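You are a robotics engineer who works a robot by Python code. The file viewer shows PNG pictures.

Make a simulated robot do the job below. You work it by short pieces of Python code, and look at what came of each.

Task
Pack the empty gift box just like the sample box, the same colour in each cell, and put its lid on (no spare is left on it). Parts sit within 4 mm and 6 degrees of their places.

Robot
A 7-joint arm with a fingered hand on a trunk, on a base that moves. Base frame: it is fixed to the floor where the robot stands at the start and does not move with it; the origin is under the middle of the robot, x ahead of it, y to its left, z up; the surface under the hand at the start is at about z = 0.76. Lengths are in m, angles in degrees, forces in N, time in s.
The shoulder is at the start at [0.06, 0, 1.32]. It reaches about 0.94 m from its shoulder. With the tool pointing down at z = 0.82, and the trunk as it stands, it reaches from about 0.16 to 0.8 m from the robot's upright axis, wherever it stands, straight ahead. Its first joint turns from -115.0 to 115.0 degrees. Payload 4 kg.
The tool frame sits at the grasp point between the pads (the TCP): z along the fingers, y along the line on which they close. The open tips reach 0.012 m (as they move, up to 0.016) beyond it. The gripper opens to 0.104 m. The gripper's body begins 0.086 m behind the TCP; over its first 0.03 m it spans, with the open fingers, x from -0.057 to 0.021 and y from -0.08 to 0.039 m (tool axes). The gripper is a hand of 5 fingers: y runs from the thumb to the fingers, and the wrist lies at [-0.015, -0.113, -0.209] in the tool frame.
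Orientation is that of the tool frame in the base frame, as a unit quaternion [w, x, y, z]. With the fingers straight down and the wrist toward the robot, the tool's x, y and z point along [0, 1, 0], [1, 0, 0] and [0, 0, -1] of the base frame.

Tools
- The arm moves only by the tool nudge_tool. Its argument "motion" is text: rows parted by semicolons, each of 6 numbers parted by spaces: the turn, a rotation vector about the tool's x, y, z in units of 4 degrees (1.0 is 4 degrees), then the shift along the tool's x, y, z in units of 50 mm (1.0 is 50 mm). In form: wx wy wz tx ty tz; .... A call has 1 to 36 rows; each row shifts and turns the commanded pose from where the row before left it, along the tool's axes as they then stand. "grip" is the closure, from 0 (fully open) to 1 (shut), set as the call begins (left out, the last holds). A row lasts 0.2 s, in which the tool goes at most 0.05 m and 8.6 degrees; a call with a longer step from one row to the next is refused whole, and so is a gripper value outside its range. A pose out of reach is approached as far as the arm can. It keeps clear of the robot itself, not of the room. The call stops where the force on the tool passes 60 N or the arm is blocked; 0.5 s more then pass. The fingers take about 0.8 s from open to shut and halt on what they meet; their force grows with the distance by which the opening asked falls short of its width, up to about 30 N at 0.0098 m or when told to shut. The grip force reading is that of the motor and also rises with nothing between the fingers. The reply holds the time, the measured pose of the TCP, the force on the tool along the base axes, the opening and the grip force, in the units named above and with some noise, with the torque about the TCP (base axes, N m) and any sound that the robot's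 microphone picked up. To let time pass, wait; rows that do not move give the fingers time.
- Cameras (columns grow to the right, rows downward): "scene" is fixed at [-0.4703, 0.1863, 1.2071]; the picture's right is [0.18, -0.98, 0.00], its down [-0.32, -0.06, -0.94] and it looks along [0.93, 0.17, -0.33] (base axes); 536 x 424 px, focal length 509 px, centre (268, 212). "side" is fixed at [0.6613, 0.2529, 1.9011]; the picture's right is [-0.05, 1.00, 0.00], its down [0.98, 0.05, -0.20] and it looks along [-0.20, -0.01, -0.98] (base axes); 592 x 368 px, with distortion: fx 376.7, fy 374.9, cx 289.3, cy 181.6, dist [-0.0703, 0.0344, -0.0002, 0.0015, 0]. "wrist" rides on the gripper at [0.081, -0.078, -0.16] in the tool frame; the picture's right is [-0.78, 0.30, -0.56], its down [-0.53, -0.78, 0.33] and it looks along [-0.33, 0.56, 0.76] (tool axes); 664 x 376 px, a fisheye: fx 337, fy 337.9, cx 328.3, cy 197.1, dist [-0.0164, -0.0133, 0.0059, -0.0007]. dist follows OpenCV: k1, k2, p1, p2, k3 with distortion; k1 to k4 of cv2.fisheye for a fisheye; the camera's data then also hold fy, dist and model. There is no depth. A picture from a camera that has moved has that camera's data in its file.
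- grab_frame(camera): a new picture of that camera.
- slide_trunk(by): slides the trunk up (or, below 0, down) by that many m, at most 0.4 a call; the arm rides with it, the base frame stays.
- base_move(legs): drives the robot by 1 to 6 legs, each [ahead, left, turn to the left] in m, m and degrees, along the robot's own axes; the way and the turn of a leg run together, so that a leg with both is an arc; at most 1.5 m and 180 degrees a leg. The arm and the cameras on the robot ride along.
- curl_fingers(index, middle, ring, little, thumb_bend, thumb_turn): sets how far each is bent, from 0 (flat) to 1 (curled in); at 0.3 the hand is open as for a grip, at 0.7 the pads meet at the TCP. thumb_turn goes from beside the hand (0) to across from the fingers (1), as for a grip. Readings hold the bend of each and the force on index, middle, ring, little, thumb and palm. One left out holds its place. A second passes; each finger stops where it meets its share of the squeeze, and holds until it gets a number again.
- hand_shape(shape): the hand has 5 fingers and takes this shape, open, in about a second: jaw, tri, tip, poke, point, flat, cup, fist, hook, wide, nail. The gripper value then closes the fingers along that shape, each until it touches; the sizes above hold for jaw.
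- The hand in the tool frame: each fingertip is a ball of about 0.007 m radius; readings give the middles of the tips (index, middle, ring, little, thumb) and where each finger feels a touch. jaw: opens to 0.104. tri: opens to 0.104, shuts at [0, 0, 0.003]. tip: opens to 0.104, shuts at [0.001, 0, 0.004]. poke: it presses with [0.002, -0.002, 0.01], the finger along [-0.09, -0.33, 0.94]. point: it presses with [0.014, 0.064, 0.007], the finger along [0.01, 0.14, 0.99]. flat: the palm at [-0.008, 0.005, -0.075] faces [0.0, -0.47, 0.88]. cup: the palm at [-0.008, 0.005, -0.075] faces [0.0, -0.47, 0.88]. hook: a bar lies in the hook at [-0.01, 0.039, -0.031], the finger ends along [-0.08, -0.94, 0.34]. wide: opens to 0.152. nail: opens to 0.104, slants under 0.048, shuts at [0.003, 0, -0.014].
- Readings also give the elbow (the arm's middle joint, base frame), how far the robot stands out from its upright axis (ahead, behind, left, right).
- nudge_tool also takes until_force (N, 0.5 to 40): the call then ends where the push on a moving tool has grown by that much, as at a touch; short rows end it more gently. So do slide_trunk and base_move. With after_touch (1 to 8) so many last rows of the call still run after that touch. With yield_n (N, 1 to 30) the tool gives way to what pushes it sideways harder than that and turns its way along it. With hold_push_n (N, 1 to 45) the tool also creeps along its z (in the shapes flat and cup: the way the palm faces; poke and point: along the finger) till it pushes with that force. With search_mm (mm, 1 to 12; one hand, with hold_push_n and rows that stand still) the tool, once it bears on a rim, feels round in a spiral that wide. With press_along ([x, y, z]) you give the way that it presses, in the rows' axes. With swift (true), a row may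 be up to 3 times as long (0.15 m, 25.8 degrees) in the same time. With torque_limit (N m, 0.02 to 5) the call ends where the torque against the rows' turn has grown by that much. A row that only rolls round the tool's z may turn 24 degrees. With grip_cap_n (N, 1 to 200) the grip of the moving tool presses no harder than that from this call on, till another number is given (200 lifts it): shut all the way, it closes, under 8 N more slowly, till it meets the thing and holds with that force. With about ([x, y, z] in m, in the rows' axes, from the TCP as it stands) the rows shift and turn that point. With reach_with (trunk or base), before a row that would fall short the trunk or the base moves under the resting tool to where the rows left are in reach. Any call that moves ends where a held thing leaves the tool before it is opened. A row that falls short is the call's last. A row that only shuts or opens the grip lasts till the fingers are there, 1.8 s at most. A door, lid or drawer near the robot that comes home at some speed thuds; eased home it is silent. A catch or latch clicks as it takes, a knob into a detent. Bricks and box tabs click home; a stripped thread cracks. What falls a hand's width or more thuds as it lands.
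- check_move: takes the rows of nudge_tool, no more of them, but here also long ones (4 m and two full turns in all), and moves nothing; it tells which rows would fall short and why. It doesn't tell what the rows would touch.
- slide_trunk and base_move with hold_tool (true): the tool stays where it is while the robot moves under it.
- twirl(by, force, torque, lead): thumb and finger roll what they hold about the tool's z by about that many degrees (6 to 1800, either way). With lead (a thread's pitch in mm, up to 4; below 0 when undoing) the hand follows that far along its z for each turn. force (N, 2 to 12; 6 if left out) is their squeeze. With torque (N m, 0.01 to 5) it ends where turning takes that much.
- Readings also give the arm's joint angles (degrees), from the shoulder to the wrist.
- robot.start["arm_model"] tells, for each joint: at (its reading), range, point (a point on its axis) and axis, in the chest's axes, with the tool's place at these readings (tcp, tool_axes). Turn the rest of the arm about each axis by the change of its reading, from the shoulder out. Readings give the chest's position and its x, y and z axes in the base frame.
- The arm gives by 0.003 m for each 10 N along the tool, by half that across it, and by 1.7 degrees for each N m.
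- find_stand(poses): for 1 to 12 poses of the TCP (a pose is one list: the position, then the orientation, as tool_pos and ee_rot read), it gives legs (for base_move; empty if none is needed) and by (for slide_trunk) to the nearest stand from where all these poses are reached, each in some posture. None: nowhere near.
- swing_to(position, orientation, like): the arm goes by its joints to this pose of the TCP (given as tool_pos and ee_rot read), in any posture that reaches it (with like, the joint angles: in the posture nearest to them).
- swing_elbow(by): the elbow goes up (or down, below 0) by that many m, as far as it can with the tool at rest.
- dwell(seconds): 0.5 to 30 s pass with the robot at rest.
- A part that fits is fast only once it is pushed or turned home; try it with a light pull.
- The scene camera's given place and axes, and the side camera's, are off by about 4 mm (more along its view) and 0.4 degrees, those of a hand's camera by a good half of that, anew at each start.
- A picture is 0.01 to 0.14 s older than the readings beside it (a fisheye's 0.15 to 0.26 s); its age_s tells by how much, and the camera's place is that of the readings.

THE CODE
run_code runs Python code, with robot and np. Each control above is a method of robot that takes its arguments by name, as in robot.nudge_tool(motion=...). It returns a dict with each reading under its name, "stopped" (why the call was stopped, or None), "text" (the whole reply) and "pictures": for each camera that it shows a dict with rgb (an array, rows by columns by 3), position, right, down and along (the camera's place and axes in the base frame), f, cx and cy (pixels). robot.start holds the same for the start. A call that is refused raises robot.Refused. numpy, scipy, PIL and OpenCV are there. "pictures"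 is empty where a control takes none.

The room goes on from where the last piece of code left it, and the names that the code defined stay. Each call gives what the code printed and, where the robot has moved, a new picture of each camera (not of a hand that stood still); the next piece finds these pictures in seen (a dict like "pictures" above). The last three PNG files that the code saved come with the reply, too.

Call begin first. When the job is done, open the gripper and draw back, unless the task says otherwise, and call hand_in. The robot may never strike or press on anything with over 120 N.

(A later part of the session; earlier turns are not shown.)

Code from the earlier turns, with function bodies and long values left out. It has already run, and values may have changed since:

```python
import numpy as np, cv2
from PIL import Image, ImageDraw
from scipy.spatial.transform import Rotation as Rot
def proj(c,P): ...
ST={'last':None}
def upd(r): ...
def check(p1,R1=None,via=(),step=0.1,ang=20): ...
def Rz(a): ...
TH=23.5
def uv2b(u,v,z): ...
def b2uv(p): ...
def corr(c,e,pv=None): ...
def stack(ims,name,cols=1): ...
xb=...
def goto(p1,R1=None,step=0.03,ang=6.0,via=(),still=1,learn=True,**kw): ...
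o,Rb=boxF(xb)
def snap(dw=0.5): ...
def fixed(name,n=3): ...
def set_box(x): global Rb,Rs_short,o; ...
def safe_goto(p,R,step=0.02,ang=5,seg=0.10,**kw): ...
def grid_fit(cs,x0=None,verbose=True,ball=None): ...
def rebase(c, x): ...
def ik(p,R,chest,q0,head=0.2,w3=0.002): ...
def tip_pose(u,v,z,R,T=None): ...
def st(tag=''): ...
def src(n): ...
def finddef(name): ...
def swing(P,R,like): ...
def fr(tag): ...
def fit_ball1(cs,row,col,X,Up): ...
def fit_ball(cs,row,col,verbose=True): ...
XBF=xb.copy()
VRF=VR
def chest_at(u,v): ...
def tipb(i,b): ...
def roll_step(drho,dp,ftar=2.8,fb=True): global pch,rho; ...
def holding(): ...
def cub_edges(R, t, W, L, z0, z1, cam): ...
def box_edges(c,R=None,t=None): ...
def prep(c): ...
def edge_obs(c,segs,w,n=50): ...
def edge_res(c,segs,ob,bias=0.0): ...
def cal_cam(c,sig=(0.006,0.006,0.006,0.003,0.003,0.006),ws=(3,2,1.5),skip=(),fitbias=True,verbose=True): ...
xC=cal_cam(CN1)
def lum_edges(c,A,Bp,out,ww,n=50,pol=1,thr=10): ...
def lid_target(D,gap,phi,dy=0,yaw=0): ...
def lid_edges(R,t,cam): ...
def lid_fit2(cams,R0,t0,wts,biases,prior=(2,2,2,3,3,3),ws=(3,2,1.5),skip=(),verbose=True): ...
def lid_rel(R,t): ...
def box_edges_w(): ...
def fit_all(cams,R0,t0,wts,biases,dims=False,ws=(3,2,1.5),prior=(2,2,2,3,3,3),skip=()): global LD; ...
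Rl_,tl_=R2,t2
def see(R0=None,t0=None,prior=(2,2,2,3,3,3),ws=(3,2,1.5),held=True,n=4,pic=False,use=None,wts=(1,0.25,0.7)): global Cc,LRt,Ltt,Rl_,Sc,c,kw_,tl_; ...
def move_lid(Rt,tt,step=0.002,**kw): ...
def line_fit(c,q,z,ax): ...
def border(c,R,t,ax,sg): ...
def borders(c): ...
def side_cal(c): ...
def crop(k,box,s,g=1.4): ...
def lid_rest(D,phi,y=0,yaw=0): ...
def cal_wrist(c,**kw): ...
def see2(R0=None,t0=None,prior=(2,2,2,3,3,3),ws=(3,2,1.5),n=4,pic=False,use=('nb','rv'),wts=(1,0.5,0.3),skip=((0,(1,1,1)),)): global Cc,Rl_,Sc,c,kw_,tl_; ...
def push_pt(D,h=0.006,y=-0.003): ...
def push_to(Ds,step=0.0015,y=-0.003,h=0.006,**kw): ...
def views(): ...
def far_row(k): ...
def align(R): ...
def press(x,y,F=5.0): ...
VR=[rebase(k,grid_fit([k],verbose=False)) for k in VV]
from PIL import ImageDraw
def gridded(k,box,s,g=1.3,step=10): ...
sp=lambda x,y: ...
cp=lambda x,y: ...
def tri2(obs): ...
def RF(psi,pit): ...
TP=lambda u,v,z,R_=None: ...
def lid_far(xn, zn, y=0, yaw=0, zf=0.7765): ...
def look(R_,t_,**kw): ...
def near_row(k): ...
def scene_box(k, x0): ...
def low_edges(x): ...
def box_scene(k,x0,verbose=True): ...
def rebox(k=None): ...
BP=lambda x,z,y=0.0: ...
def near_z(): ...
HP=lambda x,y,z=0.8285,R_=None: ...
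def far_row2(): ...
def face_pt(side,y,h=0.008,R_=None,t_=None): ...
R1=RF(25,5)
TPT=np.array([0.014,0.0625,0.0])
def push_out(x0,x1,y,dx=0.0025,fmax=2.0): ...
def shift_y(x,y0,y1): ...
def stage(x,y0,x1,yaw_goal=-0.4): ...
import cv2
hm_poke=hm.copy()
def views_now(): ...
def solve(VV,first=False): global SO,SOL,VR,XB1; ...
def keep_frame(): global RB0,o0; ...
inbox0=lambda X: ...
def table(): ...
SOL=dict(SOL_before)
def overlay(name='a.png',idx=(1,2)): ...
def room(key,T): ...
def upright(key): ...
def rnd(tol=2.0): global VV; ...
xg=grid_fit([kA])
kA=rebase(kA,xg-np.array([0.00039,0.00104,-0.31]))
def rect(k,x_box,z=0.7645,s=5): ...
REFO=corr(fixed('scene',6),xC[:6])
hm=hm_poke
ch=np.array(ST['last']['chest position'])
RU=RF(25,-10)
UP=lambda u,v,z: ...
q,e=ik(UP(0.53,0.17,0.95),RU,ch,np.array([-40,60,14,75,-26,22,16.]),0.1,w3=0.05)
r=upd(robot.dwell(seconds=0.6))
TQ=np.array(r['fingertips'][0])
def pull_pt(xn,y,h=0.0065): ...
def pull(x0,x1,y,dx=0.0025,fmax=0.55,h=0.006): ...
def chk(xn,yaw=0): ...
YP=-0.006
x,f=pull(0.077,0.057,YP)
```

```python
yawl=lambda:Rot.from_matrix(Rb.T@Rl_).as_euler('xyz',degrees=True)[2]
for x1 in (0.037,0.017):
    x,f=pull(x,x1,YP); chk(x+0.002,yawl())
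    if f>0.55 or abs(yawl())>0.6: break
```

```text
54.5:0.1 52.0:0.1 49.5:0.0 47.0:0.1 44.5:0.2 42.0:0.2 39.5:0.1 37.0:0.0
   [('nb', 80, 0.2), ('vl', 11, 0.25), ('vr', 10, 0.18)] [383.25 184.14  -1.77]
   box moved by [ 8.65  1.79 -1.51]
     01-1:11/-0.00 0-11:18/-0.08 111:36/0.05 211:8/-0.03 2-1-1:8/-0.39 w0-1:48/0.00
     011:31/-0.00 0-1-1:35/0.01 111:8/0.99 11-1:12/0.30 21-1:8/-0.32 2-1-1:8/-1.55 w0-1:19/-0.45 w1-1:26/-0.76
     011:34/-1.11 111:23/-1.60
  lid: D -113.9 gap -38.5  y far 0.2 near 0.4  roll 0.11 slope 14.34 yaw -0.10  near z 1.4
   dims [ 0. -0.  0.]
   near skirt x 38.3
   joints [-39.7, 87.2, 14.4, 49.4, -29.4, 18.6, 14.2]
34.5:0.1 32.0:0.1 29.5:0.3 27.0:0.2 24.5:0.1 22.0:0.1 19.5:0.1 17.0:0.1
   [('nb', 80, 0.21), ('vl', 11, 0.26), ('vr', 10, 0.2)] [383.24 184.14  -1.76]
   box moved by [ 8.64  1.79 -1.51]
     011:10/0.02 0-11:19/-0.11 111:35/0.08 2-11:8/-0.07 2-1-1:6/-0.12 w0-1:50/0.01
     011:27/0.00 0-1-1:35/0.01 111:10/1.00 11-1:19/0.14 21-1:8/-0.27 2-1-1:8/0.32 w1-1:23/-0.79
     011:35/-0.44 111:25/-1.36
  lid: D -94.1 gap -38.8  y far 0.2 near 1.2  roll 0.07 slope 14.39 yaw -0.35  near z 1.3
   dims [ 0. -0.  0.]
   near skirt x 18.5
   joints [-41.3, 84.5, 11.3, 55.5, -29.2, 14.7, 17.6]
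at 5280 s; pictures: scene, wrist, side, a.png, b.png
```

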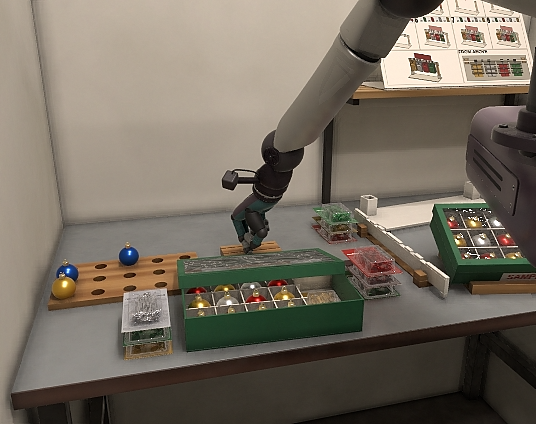

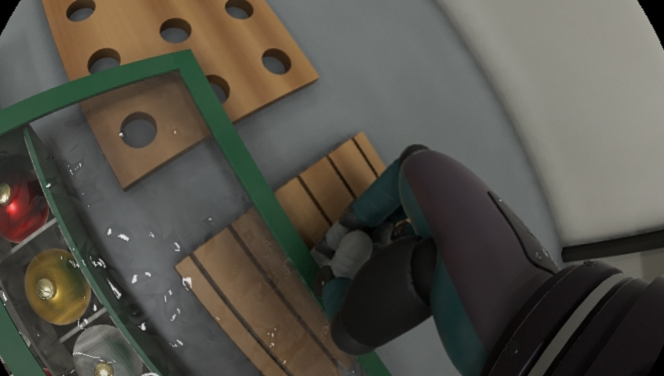

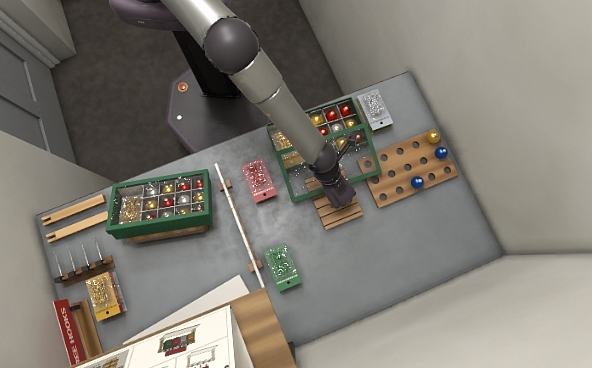

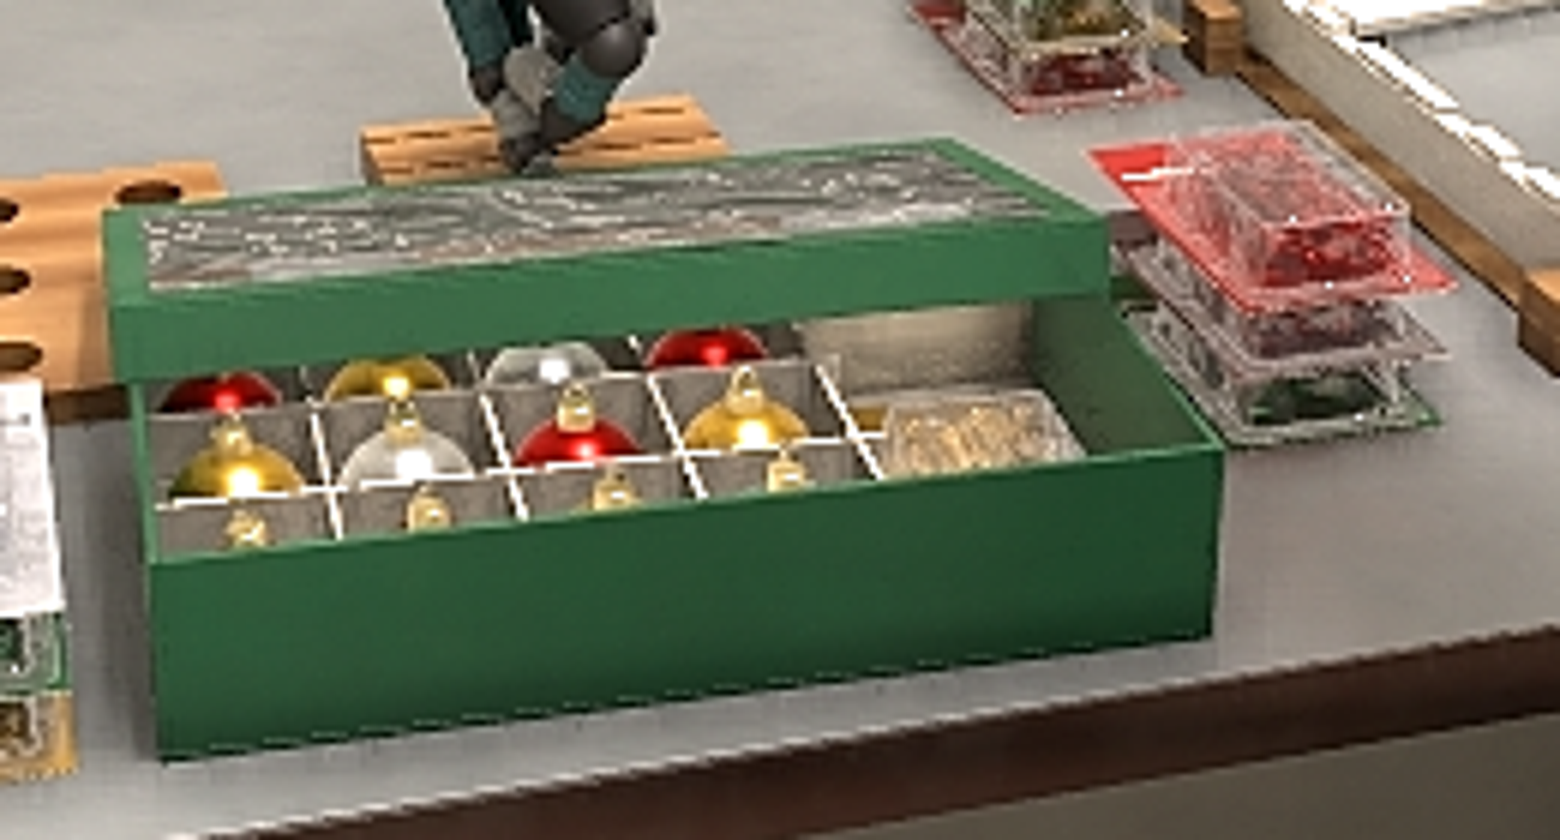

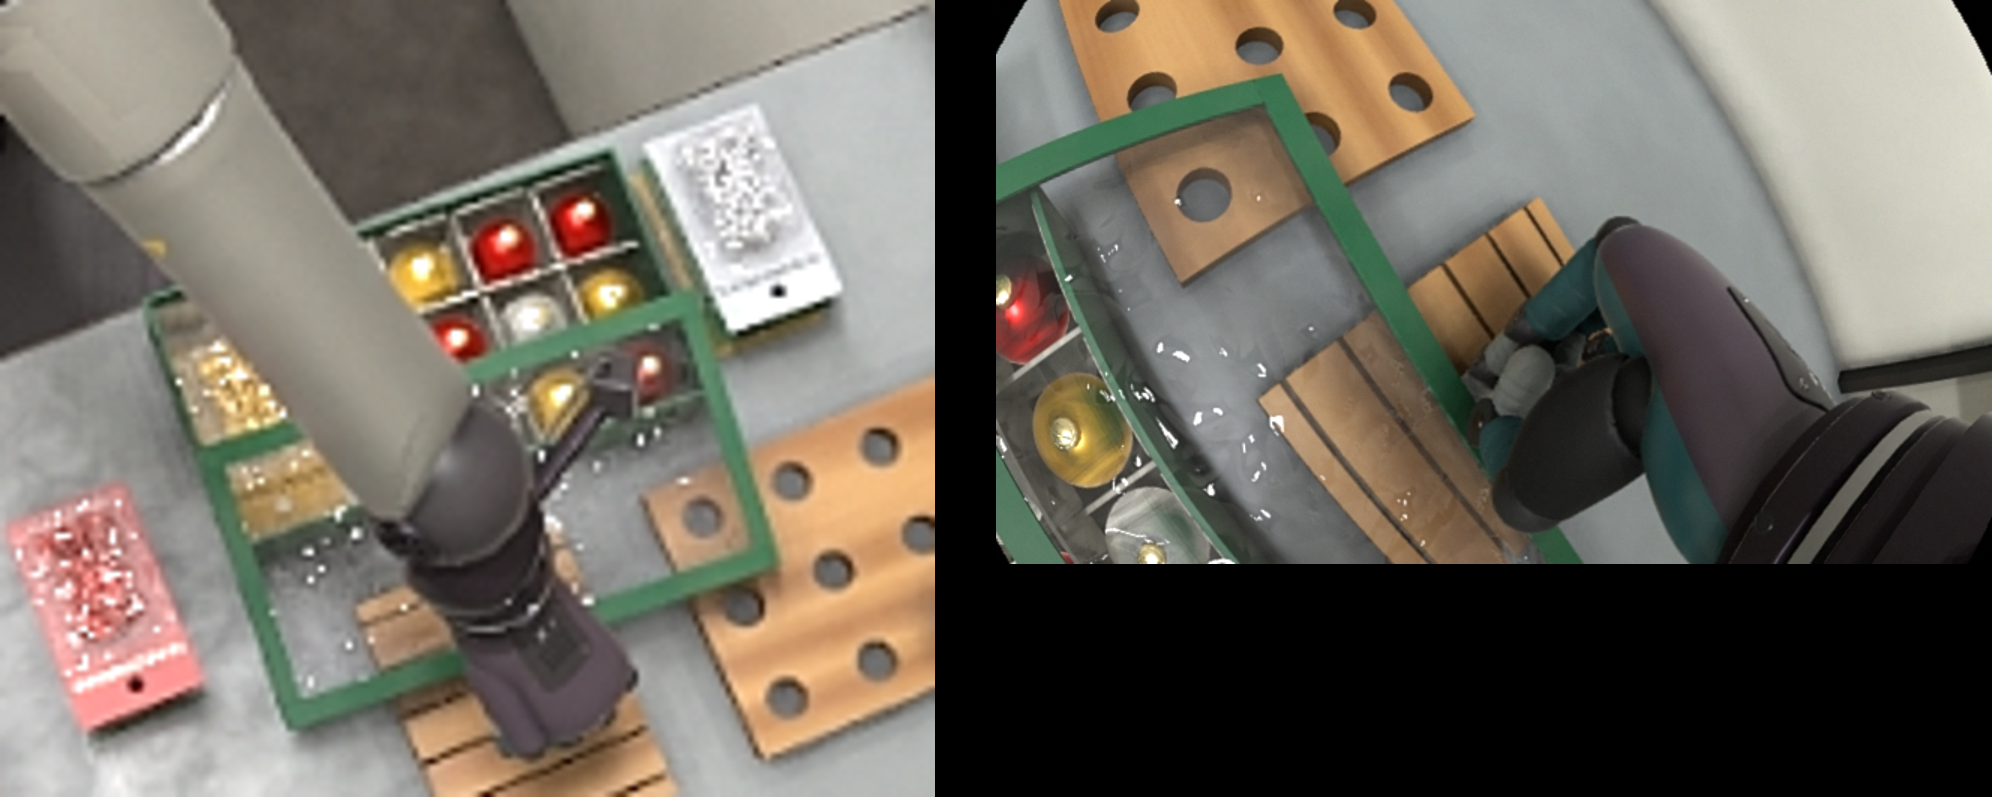

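```python
goto(pull_pt(x+0.006,YP,0.005),RU,step=0.002,learn=False)
RU=RF(25,-24); YP=0.001; safe_goto(pull_pt(x+0.007,YP,0.005),RU,step=0.004,ang=3); st(); print(ST['last']['joint angles']); TQ=np.array(ST['last']['fingertips'][0])
x=x+0.005
for x1 in (-0.003,-0.023):
    x,f=pull(x,x1,YP); chk(x+0.001,yawl())
    if f>0.55 or abs(yawl())>0.7: break
```

```text
index at [573.7 181.5 790.7] F [-0.3  0.1 -0.4] ff [0.1, 0.1, 0.0, 0.0, 0.0, 0.0] bend [0.71, 0.93, 0.95, 0.96, 1.0, 1.0]  
[-42.4, 95.0, 19.9, 29.0, -25.8, 44.9, 6.3]
19.5:0.0 17.0:0.0 14.5:0.1 12.0:0.1 9.5:0.1 7.0:0.1 4.5:0.2 2.0:0.1 -0.5:0.3 -3.0:0.1
   [('nb', 80, 0.21), ('vl', 11, 0.27), ('vr', 10, 0.18)] [383.25 184.12  -1.77]
   box moved by [ 8.64  1.77 -1.52]
     01-1:9/0.02 0-11:19/-0.04 111:42/0.03 211:8/0.12 2-1-1:5/0.15 w0-1:39/0.01
     011:22/-0.06 0-1-1:35/-0.16 111:9/1.21 11-1:23/0.01 21-1:8/-0.10 w1-1:27/-0.71
     011:28/-1.40 111:21/-0.42
  lid: D -72.9 gap -38.5  y far 0.4 near -0.2  roll 0.19 slope 14.30 yaw 0.24  near z 1.4
   dims [ 0.  0. -0.]
   near skirt x -2.7
   joints [-42.1, 89.6, 17.6, 41.5, -26.7, 38.2, 11.1]
-5.5:0.2 -8.0:0.2 -10.5:0.2 -13.0:0.2 -15.5:0.2 -18.0:0.2 -20.5:0.1 -23.0:0.2
   [('nb', 80, 0.21), ('vl', 11, 0.26), ('vr', 10, 0.18)] [383.23 184.11  -1.78]
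   box moved by [ 8.62  1.77 -1.52]
     01-1:13/0.06 0-11:23/-0.19 111:48/0.03 211:8/0.08 2-1-1:8/0.08 w0-1:48/-0.00
     011:19/0.01 0-1-1:35/-0.09 111:18/0.41 11-1:19/0.03 21-1:8/-0.09 2-1-1:8/0.42 w1-1:25/-0.61
     011:23/-2.46 111:10/-2.04
  lid: D -55.4 gap -31.1  y far -0.0 near -0.1  roll 0.18 slope 11.66 yaw 0.01  near z 1.5
   dims [ 0.  0. -0.]
   near skirt x -21.9
   joints [-41.6, 85.5, 17.9, 49.5, -29.6, 35.2, 15.1]
at 5298 s; pictures: scene, wrist, side, a.png, b.png
```

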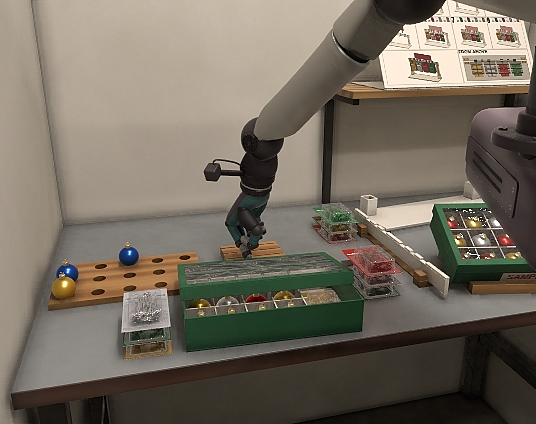

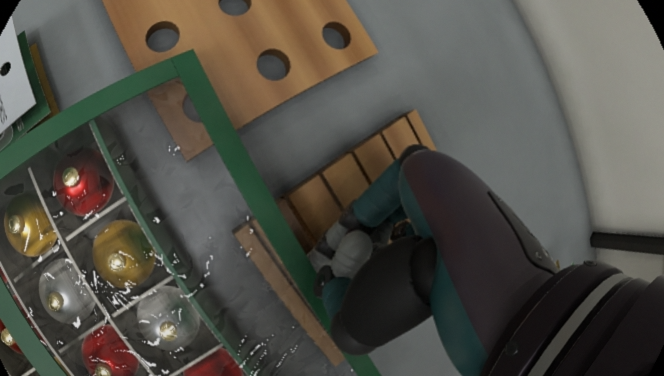

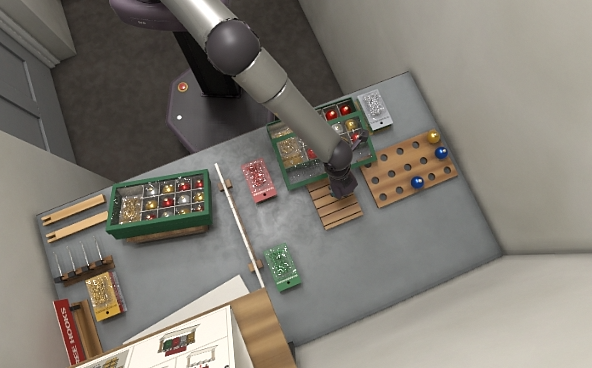

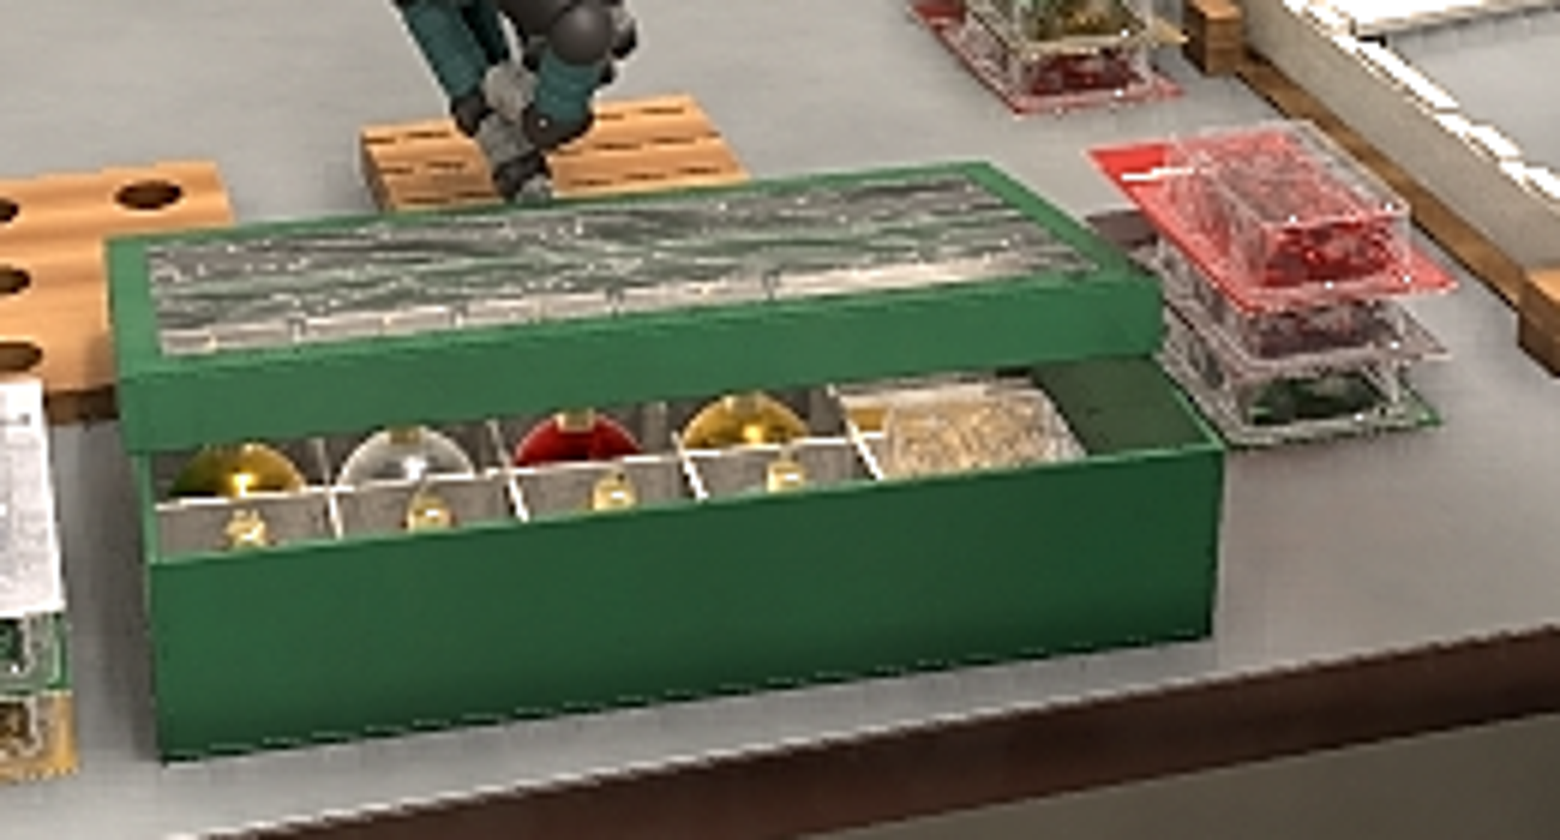

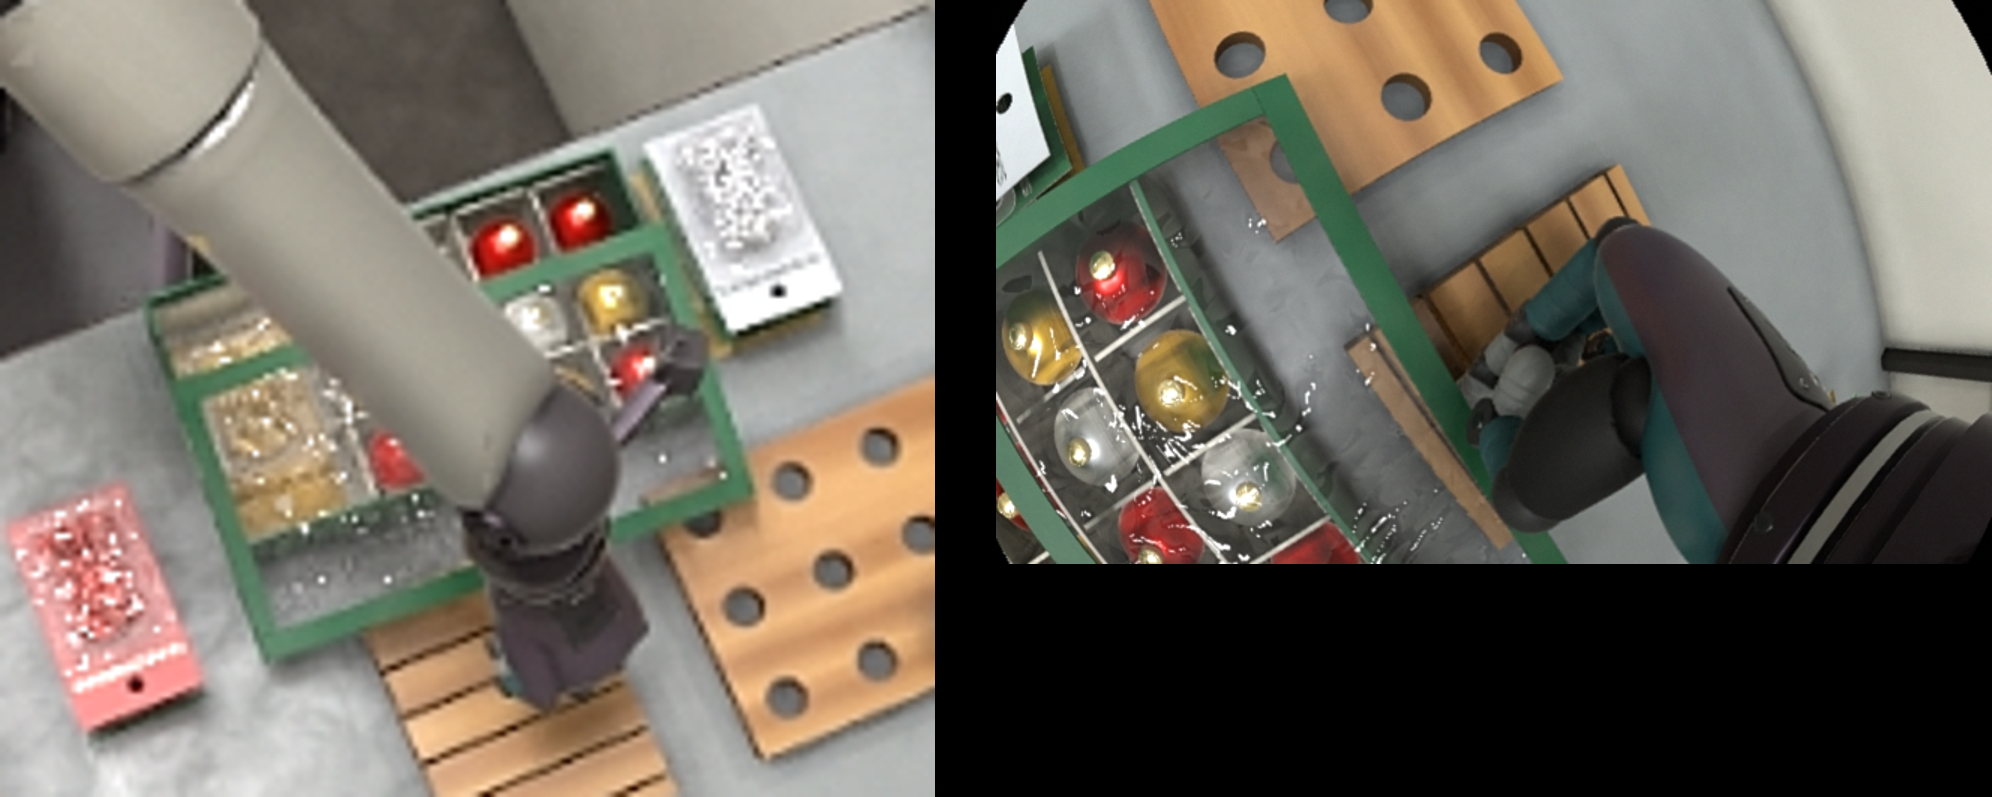

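```python
import inspect
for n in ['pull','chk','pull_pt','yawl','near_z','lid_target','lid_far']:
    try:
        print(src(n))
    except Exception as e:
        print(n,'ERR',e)
print(x,YP,TQ)
st()
```

```text
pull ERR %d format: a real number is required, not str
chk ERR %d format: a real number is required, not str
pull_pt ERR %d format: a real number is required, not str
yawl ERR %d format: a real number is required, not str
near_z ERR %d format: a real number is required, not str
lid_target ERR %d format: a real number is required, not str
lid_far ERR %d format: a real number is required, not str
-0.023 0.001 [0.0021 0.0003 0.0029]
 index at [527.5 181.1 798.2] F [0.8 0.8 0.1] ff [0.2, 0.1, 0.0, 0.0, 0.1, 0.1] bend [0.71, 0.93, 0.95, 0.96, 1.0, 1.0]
at 5298 s; pictures: none, as the robot has not moved
```

```python
for n in ['pull','chk','pull_pt','yawl','near_z','lid_target','lid_far','goto','look']:
    try:
        r_=finddef(n)
        print(r_)
    except Exception as e:
        print(n,'ERR',e)
```

```text
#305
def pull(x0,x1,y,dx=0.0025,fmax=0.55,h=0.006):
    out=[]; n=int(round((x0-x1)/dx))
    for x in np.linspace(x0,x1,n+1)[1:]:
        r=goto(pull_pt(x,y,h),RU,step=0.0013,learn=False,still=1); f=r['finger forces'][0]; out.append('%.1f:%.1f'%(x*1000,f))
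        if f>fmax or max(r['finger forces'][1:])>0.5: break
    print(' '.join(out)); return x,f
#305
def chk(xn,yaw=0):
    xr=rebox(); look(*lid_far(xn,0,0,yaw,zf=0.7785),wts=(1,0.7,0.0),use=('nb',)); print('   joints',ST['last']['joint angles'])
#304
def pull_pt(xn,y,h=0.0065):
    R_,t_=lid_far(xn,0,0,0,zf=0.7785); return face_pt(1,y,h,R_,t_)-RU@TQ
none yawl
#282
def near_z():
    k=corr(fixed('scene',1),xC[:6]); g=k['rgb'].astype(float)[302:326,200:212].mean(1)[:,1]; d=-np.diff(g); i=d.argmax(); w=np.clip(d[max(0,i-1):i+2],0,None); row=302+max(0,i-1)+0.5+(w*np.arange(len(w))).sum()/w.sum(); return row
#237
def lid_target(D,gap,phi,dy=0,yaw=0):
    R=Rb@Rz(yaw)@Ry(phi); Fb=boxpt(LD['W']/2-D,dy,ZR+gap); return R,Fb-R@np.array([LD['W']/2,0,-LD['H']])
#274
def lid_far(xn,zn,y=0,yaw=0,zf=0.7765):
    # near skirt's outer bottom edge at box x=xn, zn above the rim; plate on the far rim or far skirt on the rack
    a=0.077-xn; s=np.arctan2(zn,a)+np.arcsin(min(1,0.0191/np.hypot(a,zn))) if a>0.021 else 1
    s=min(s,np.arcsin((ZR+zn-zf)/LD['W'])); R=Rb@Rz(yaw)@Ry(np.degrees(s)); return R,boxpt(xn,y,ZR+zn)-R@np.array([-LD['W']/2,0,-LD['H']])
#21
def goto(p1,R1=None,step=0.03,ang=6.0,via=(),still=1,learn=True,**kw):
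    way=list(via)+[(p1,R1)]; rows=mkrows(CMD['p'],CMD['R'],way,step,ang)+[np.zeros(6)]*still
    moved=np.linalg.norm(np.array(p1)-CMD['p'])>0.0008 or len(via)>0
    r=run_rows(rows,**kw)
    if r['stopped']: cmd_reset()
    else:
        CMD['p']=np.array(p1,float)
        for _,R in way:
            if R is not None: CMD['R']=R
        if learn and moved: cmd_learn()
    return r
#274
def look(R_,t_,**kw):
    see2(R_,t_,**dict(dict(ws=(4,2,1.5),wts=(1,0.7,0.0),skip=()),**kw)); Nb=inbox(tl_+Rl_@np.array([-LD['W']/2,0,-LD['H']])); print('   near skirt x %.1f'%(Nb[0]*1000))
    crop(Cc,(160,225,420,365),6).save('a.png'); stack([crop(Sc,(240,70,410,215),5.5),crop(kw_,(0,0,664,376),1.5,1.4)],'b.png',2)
at 5298 s; pictures: none, as the robot has not moved
```

```python
x,f=pull(x,-0.043,YP); chk(x+0.001,yawl())
```

```text
-25.5:0.2 -28.0:0.3 -30.5:0.0 -33.0:0.1 -35.5:0.1 -38.0:0.1 -40.5:0.2 -43.0:0.2
   [('nb', 80, 0.2), ('vl', 11, 0.37), ('vr', 10, 0.19)] [383.21 184.07  -1.78]
   box moved by [ 8.6   1.72 -1.53]
     01-1:16/-0.10 0-11:25/-0.11 111:49/0.08 211:8/-0.03 2-1-1:8/-0.12 w0-1:49/0.06
     011:15/0.09 0-1-1:35/-0.19 11-1:11/-0.53 1-11:9/0.26 211:7/-0.06 2-1-1:8/0.39 w01:31/0.25 w1-1:22/-0.56
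     011:21/-0.13
  lid: D -37.4 gap -26.1  y far 0.2 near -0.4  roll 0.22 slope 9.60 yaw 0.23  near z 0.8
   dims [-0. -0. -0.]
   near skirt x -40.9
   joints [-42.2, 82.1, 16.3, 56.2, -29.9, 31.9, 18.1]
at 5304 s; pictures: scene, wrist, side, a.png, b.png
```

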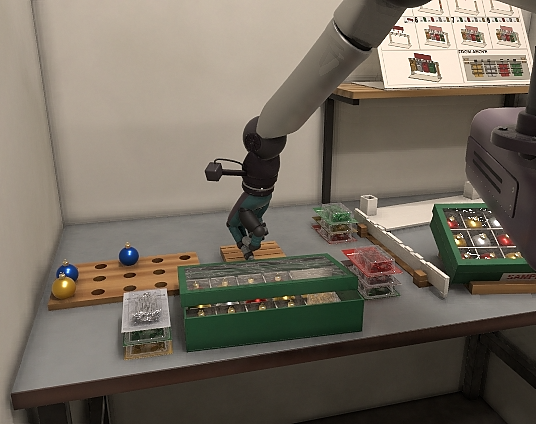

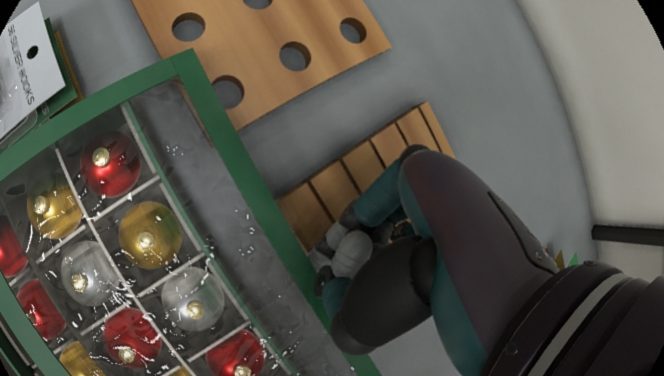

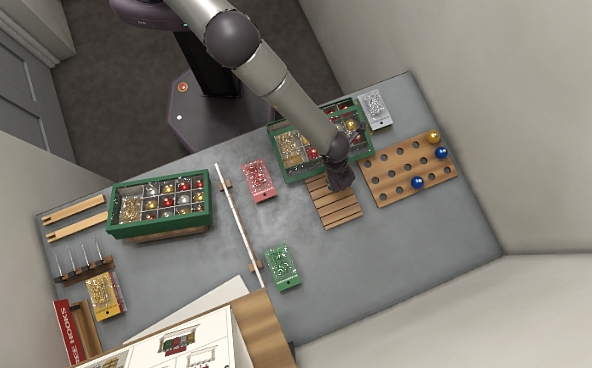

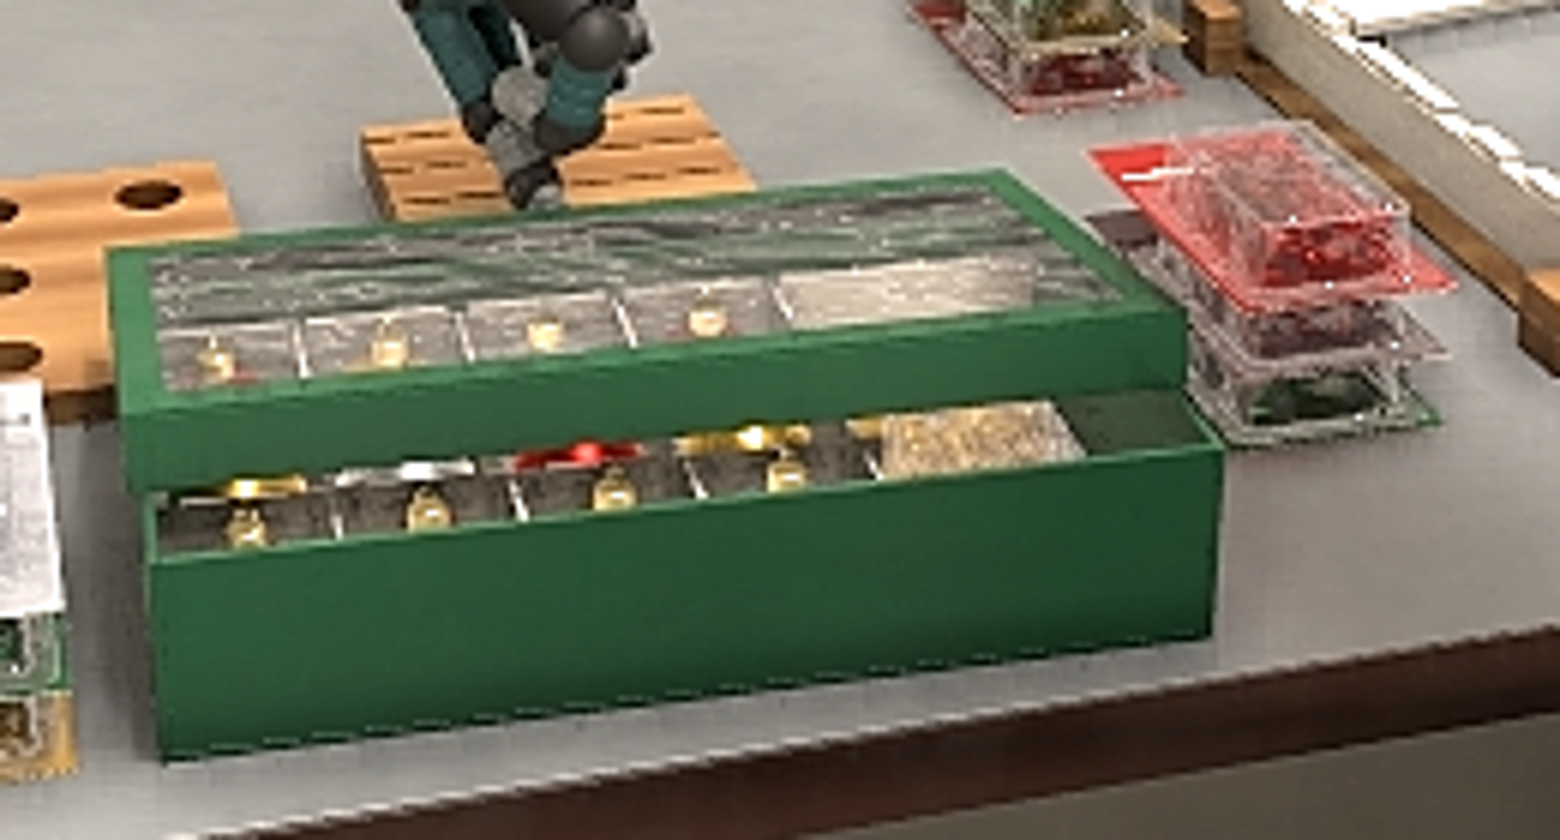

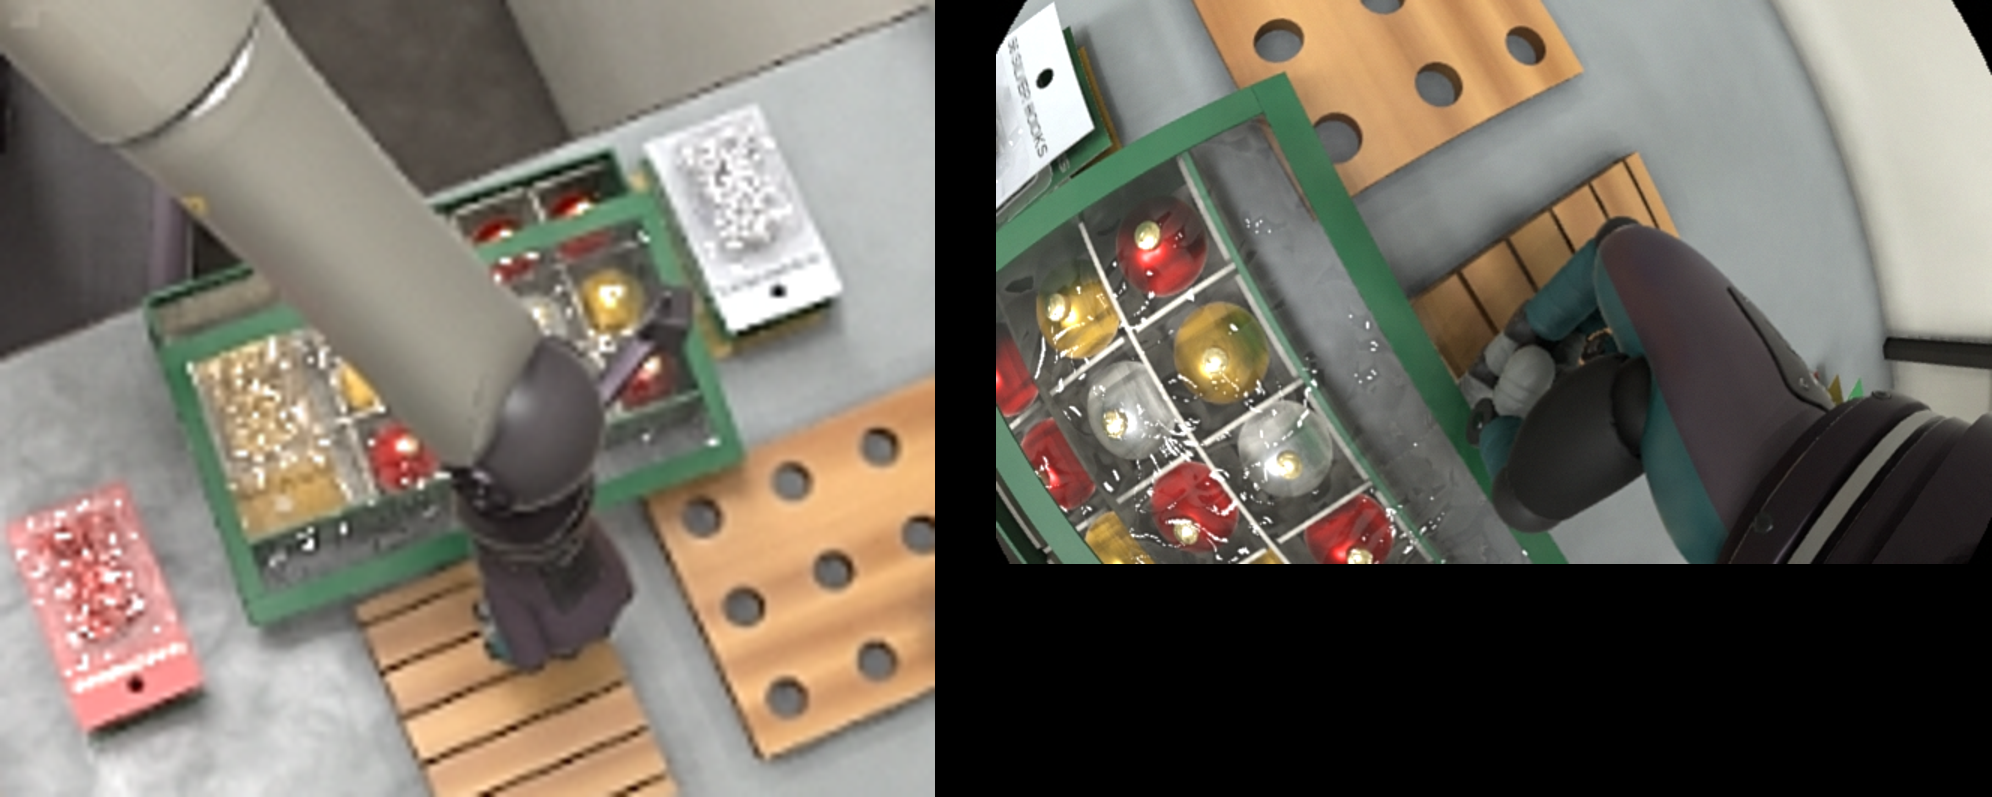

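```python
YP=0.0
x,f=pull(x,-0.060,YP); chk(x+0.002,yawl())
```

```text
-45.4:0.2 -47.9:0.2 -50.3:0.1 -52.7:0.1 -55.1:0.2 -57.6:0.2 -60.0:0.1
   [('nb', 80, 0.22), ('vl', 11, 0.29), ('vr', 10, 0.21)] [383.16 184.12  -1.8 ]
   box moved by [ 8.55  1.77 -1.54]
     01-1:15/0.08 0-11:27/0.01 111:48/0.05 211:8/-0.06 2-1-1:8/0.14 w0-1:48/-0.01
     011:11/0.17 0-1-1:35/-0.28 11-1:8/0.11 1-11:6/-0.01 211:8/0.27 2-1-1:8/-0.68 w01:4/-0.29 w1-1:26/-0.32
     011:17/-1.07 111:20/-1.86
  lid: D -20.0 gap -22.3  y far -0.4 near -1.4  roll 0.33 slope 8.22 yaw 0.37  near z 0.8
   dims [ 0.  0. -0.]
   near skirt x -59.0
   joints [-43.0, 79.6, 14.9, 61.5, -30.1, 29.0, 20.4]
at 5310 s; pictures: scene, wrist, side, a.png, b.png
```

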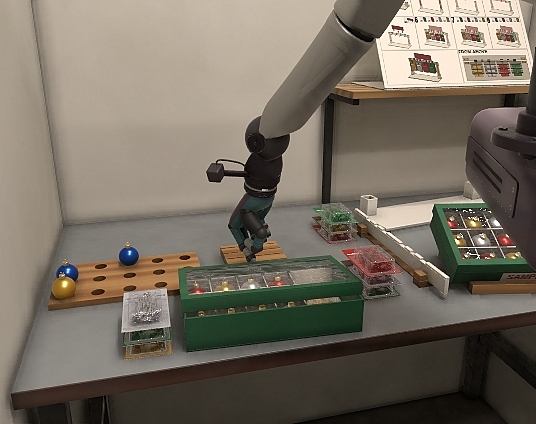

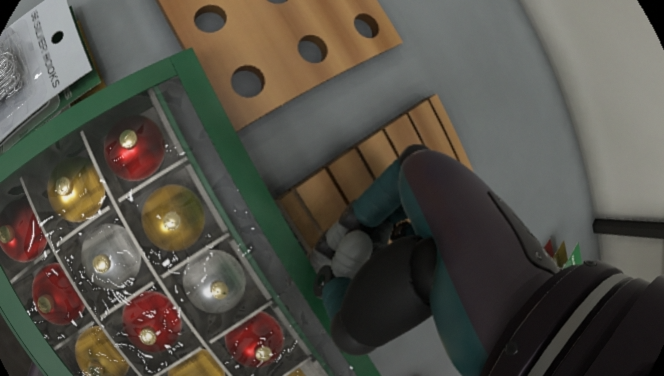

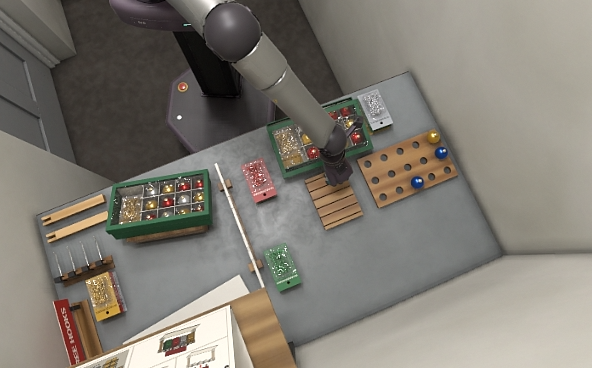

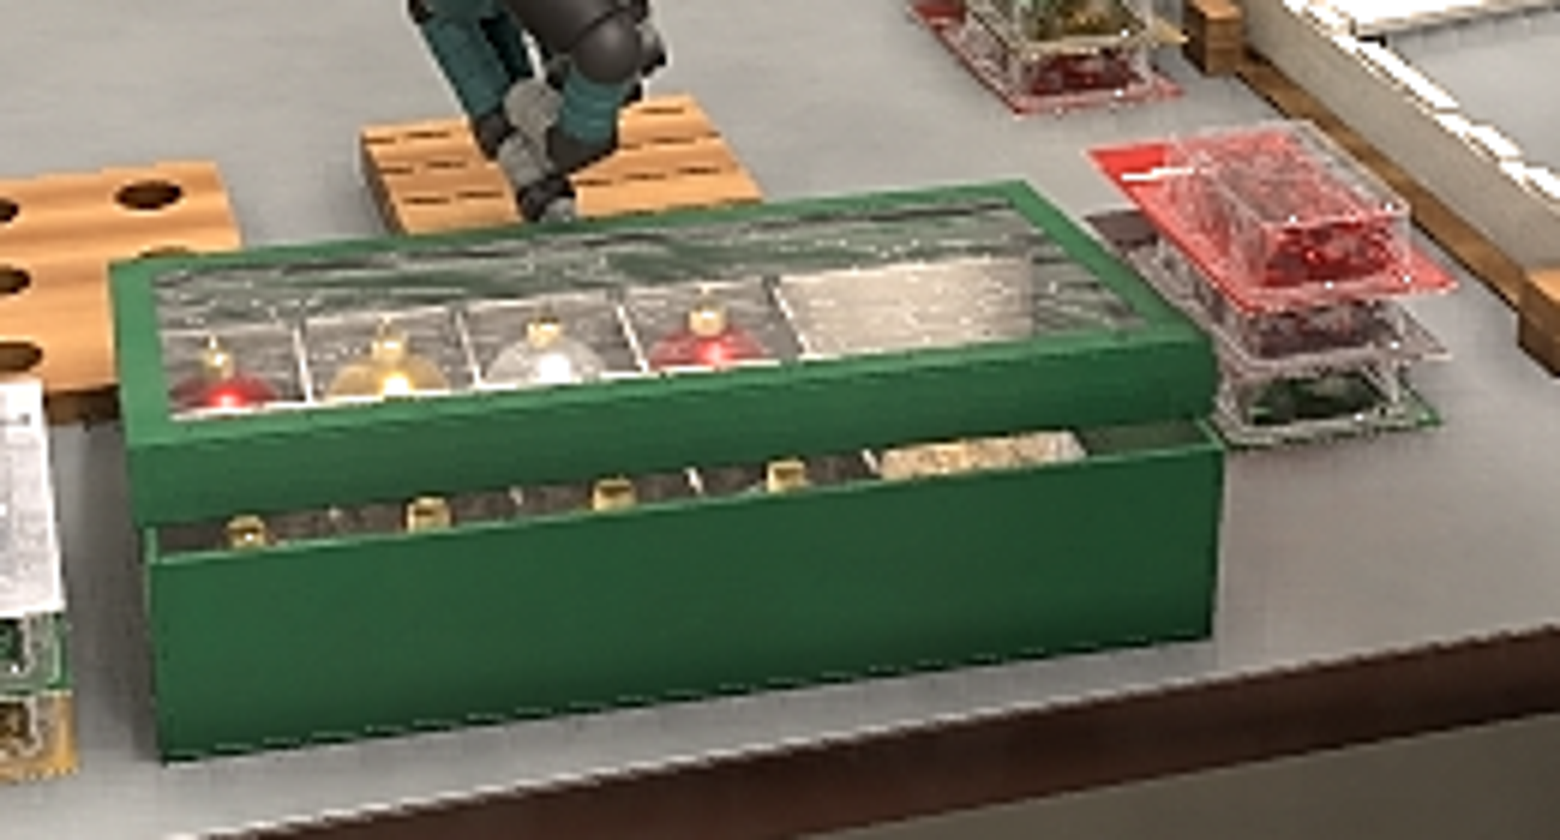

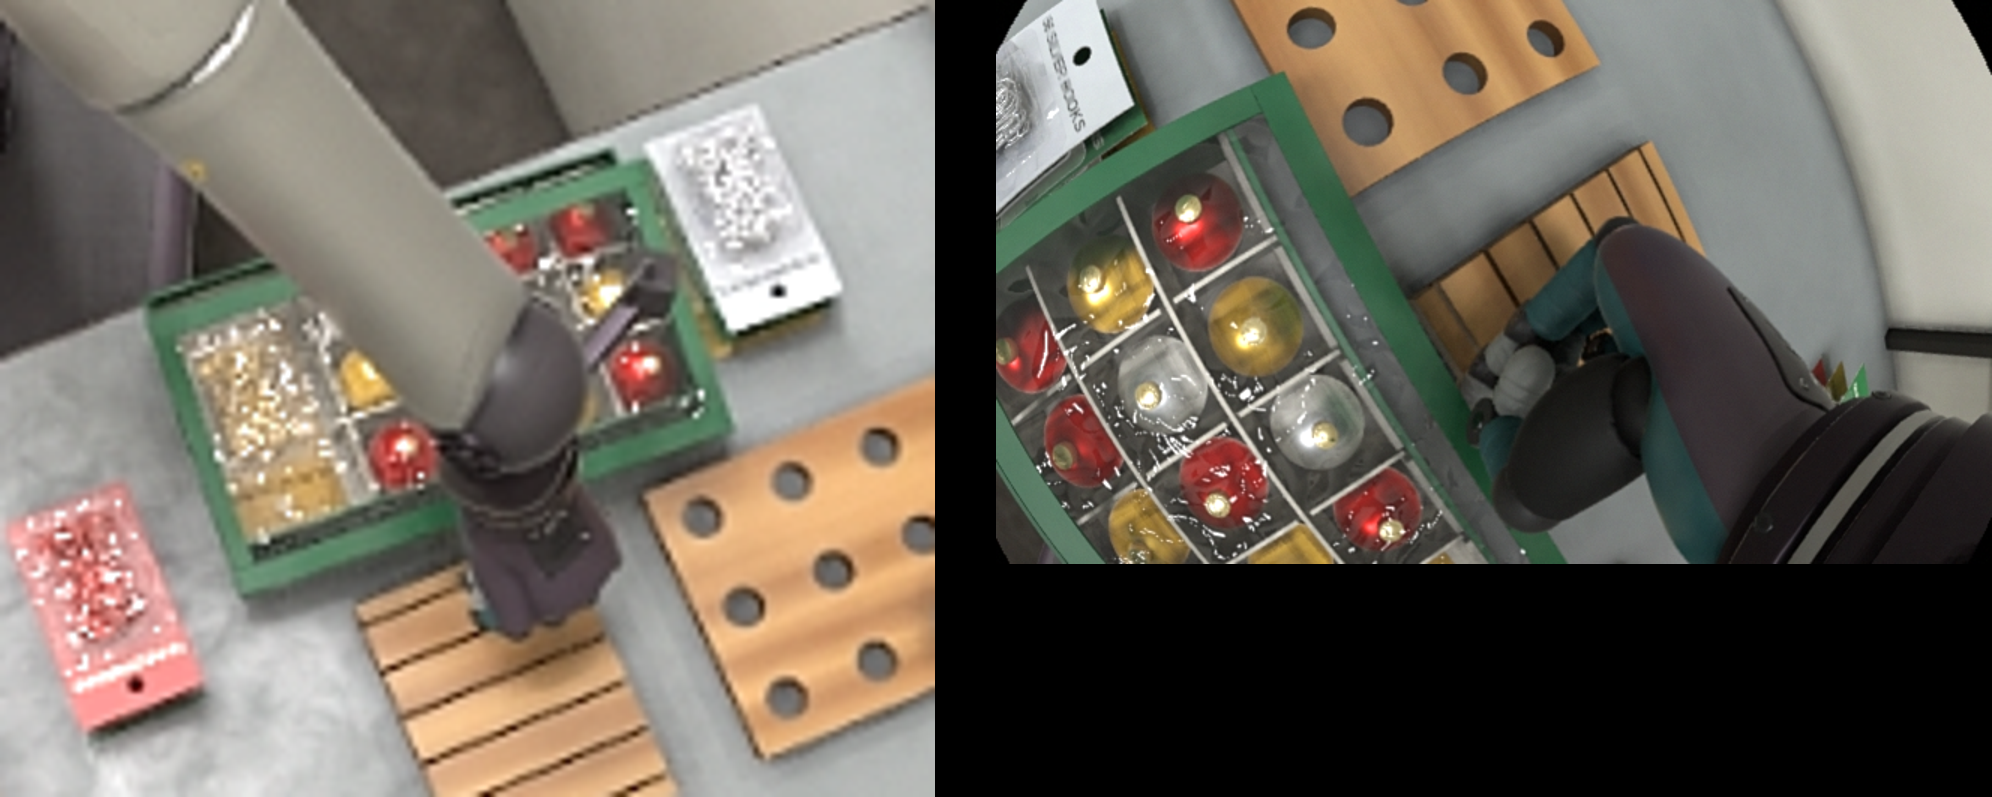

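```python
goto(pull_pt(x+0.002,YP,0.006),RU,step=0.001,learn=False,still=1)
YP=-0.005
goto(pull_pt(x+0.002,YP,0.006),RU,step=0.002,learn=False,still=1)
x,f=pull(x+0.002,-0.071,YP,dx=0.002); chk(x+0.001,yawl()); print(near_z())
```

```text
-60.2:0.1 -62.3:0.2 -64.5:0.2 -66.7:0.1 -68.8:0.2 -71.0:0.1
   [('nb', 80, 0.21), ('vl', 11, 0.28), ('vr', 10, 0.18)] [383.12 184.05  -1.81]
   box moved by [ 8.52  1.7  -1.55]
     01-1:17/-0.12 0-11:28/-0.05 111:44/0.08 211:8/-0.06 2-1-1:8/-0.27 w0-1:49/-0.02
     011:12/-0.06 0-1-1:34/-0.28 11-1:19/0.10 211:8/0.24 2-1-1:4/-0.82 w01:29/0.39 w1-1:27/-0.52
     011:13/-1.25 111:20/-1.41
  lid: D -8.5 gap -20.4  y far -0.4 near -0.7  roll 0.16 slope 7.72 yaw 0.08  near z 1.2
   dims [-0. -0. -0.]
   near skirt x -70.6
   joints [-43.1, 77.8, 14.0, 65.2, -30.1, 27.1, 21.5]
315.95352112676056
at 5317 s; pictures: scene, wrist, side, a.png, b.png
```

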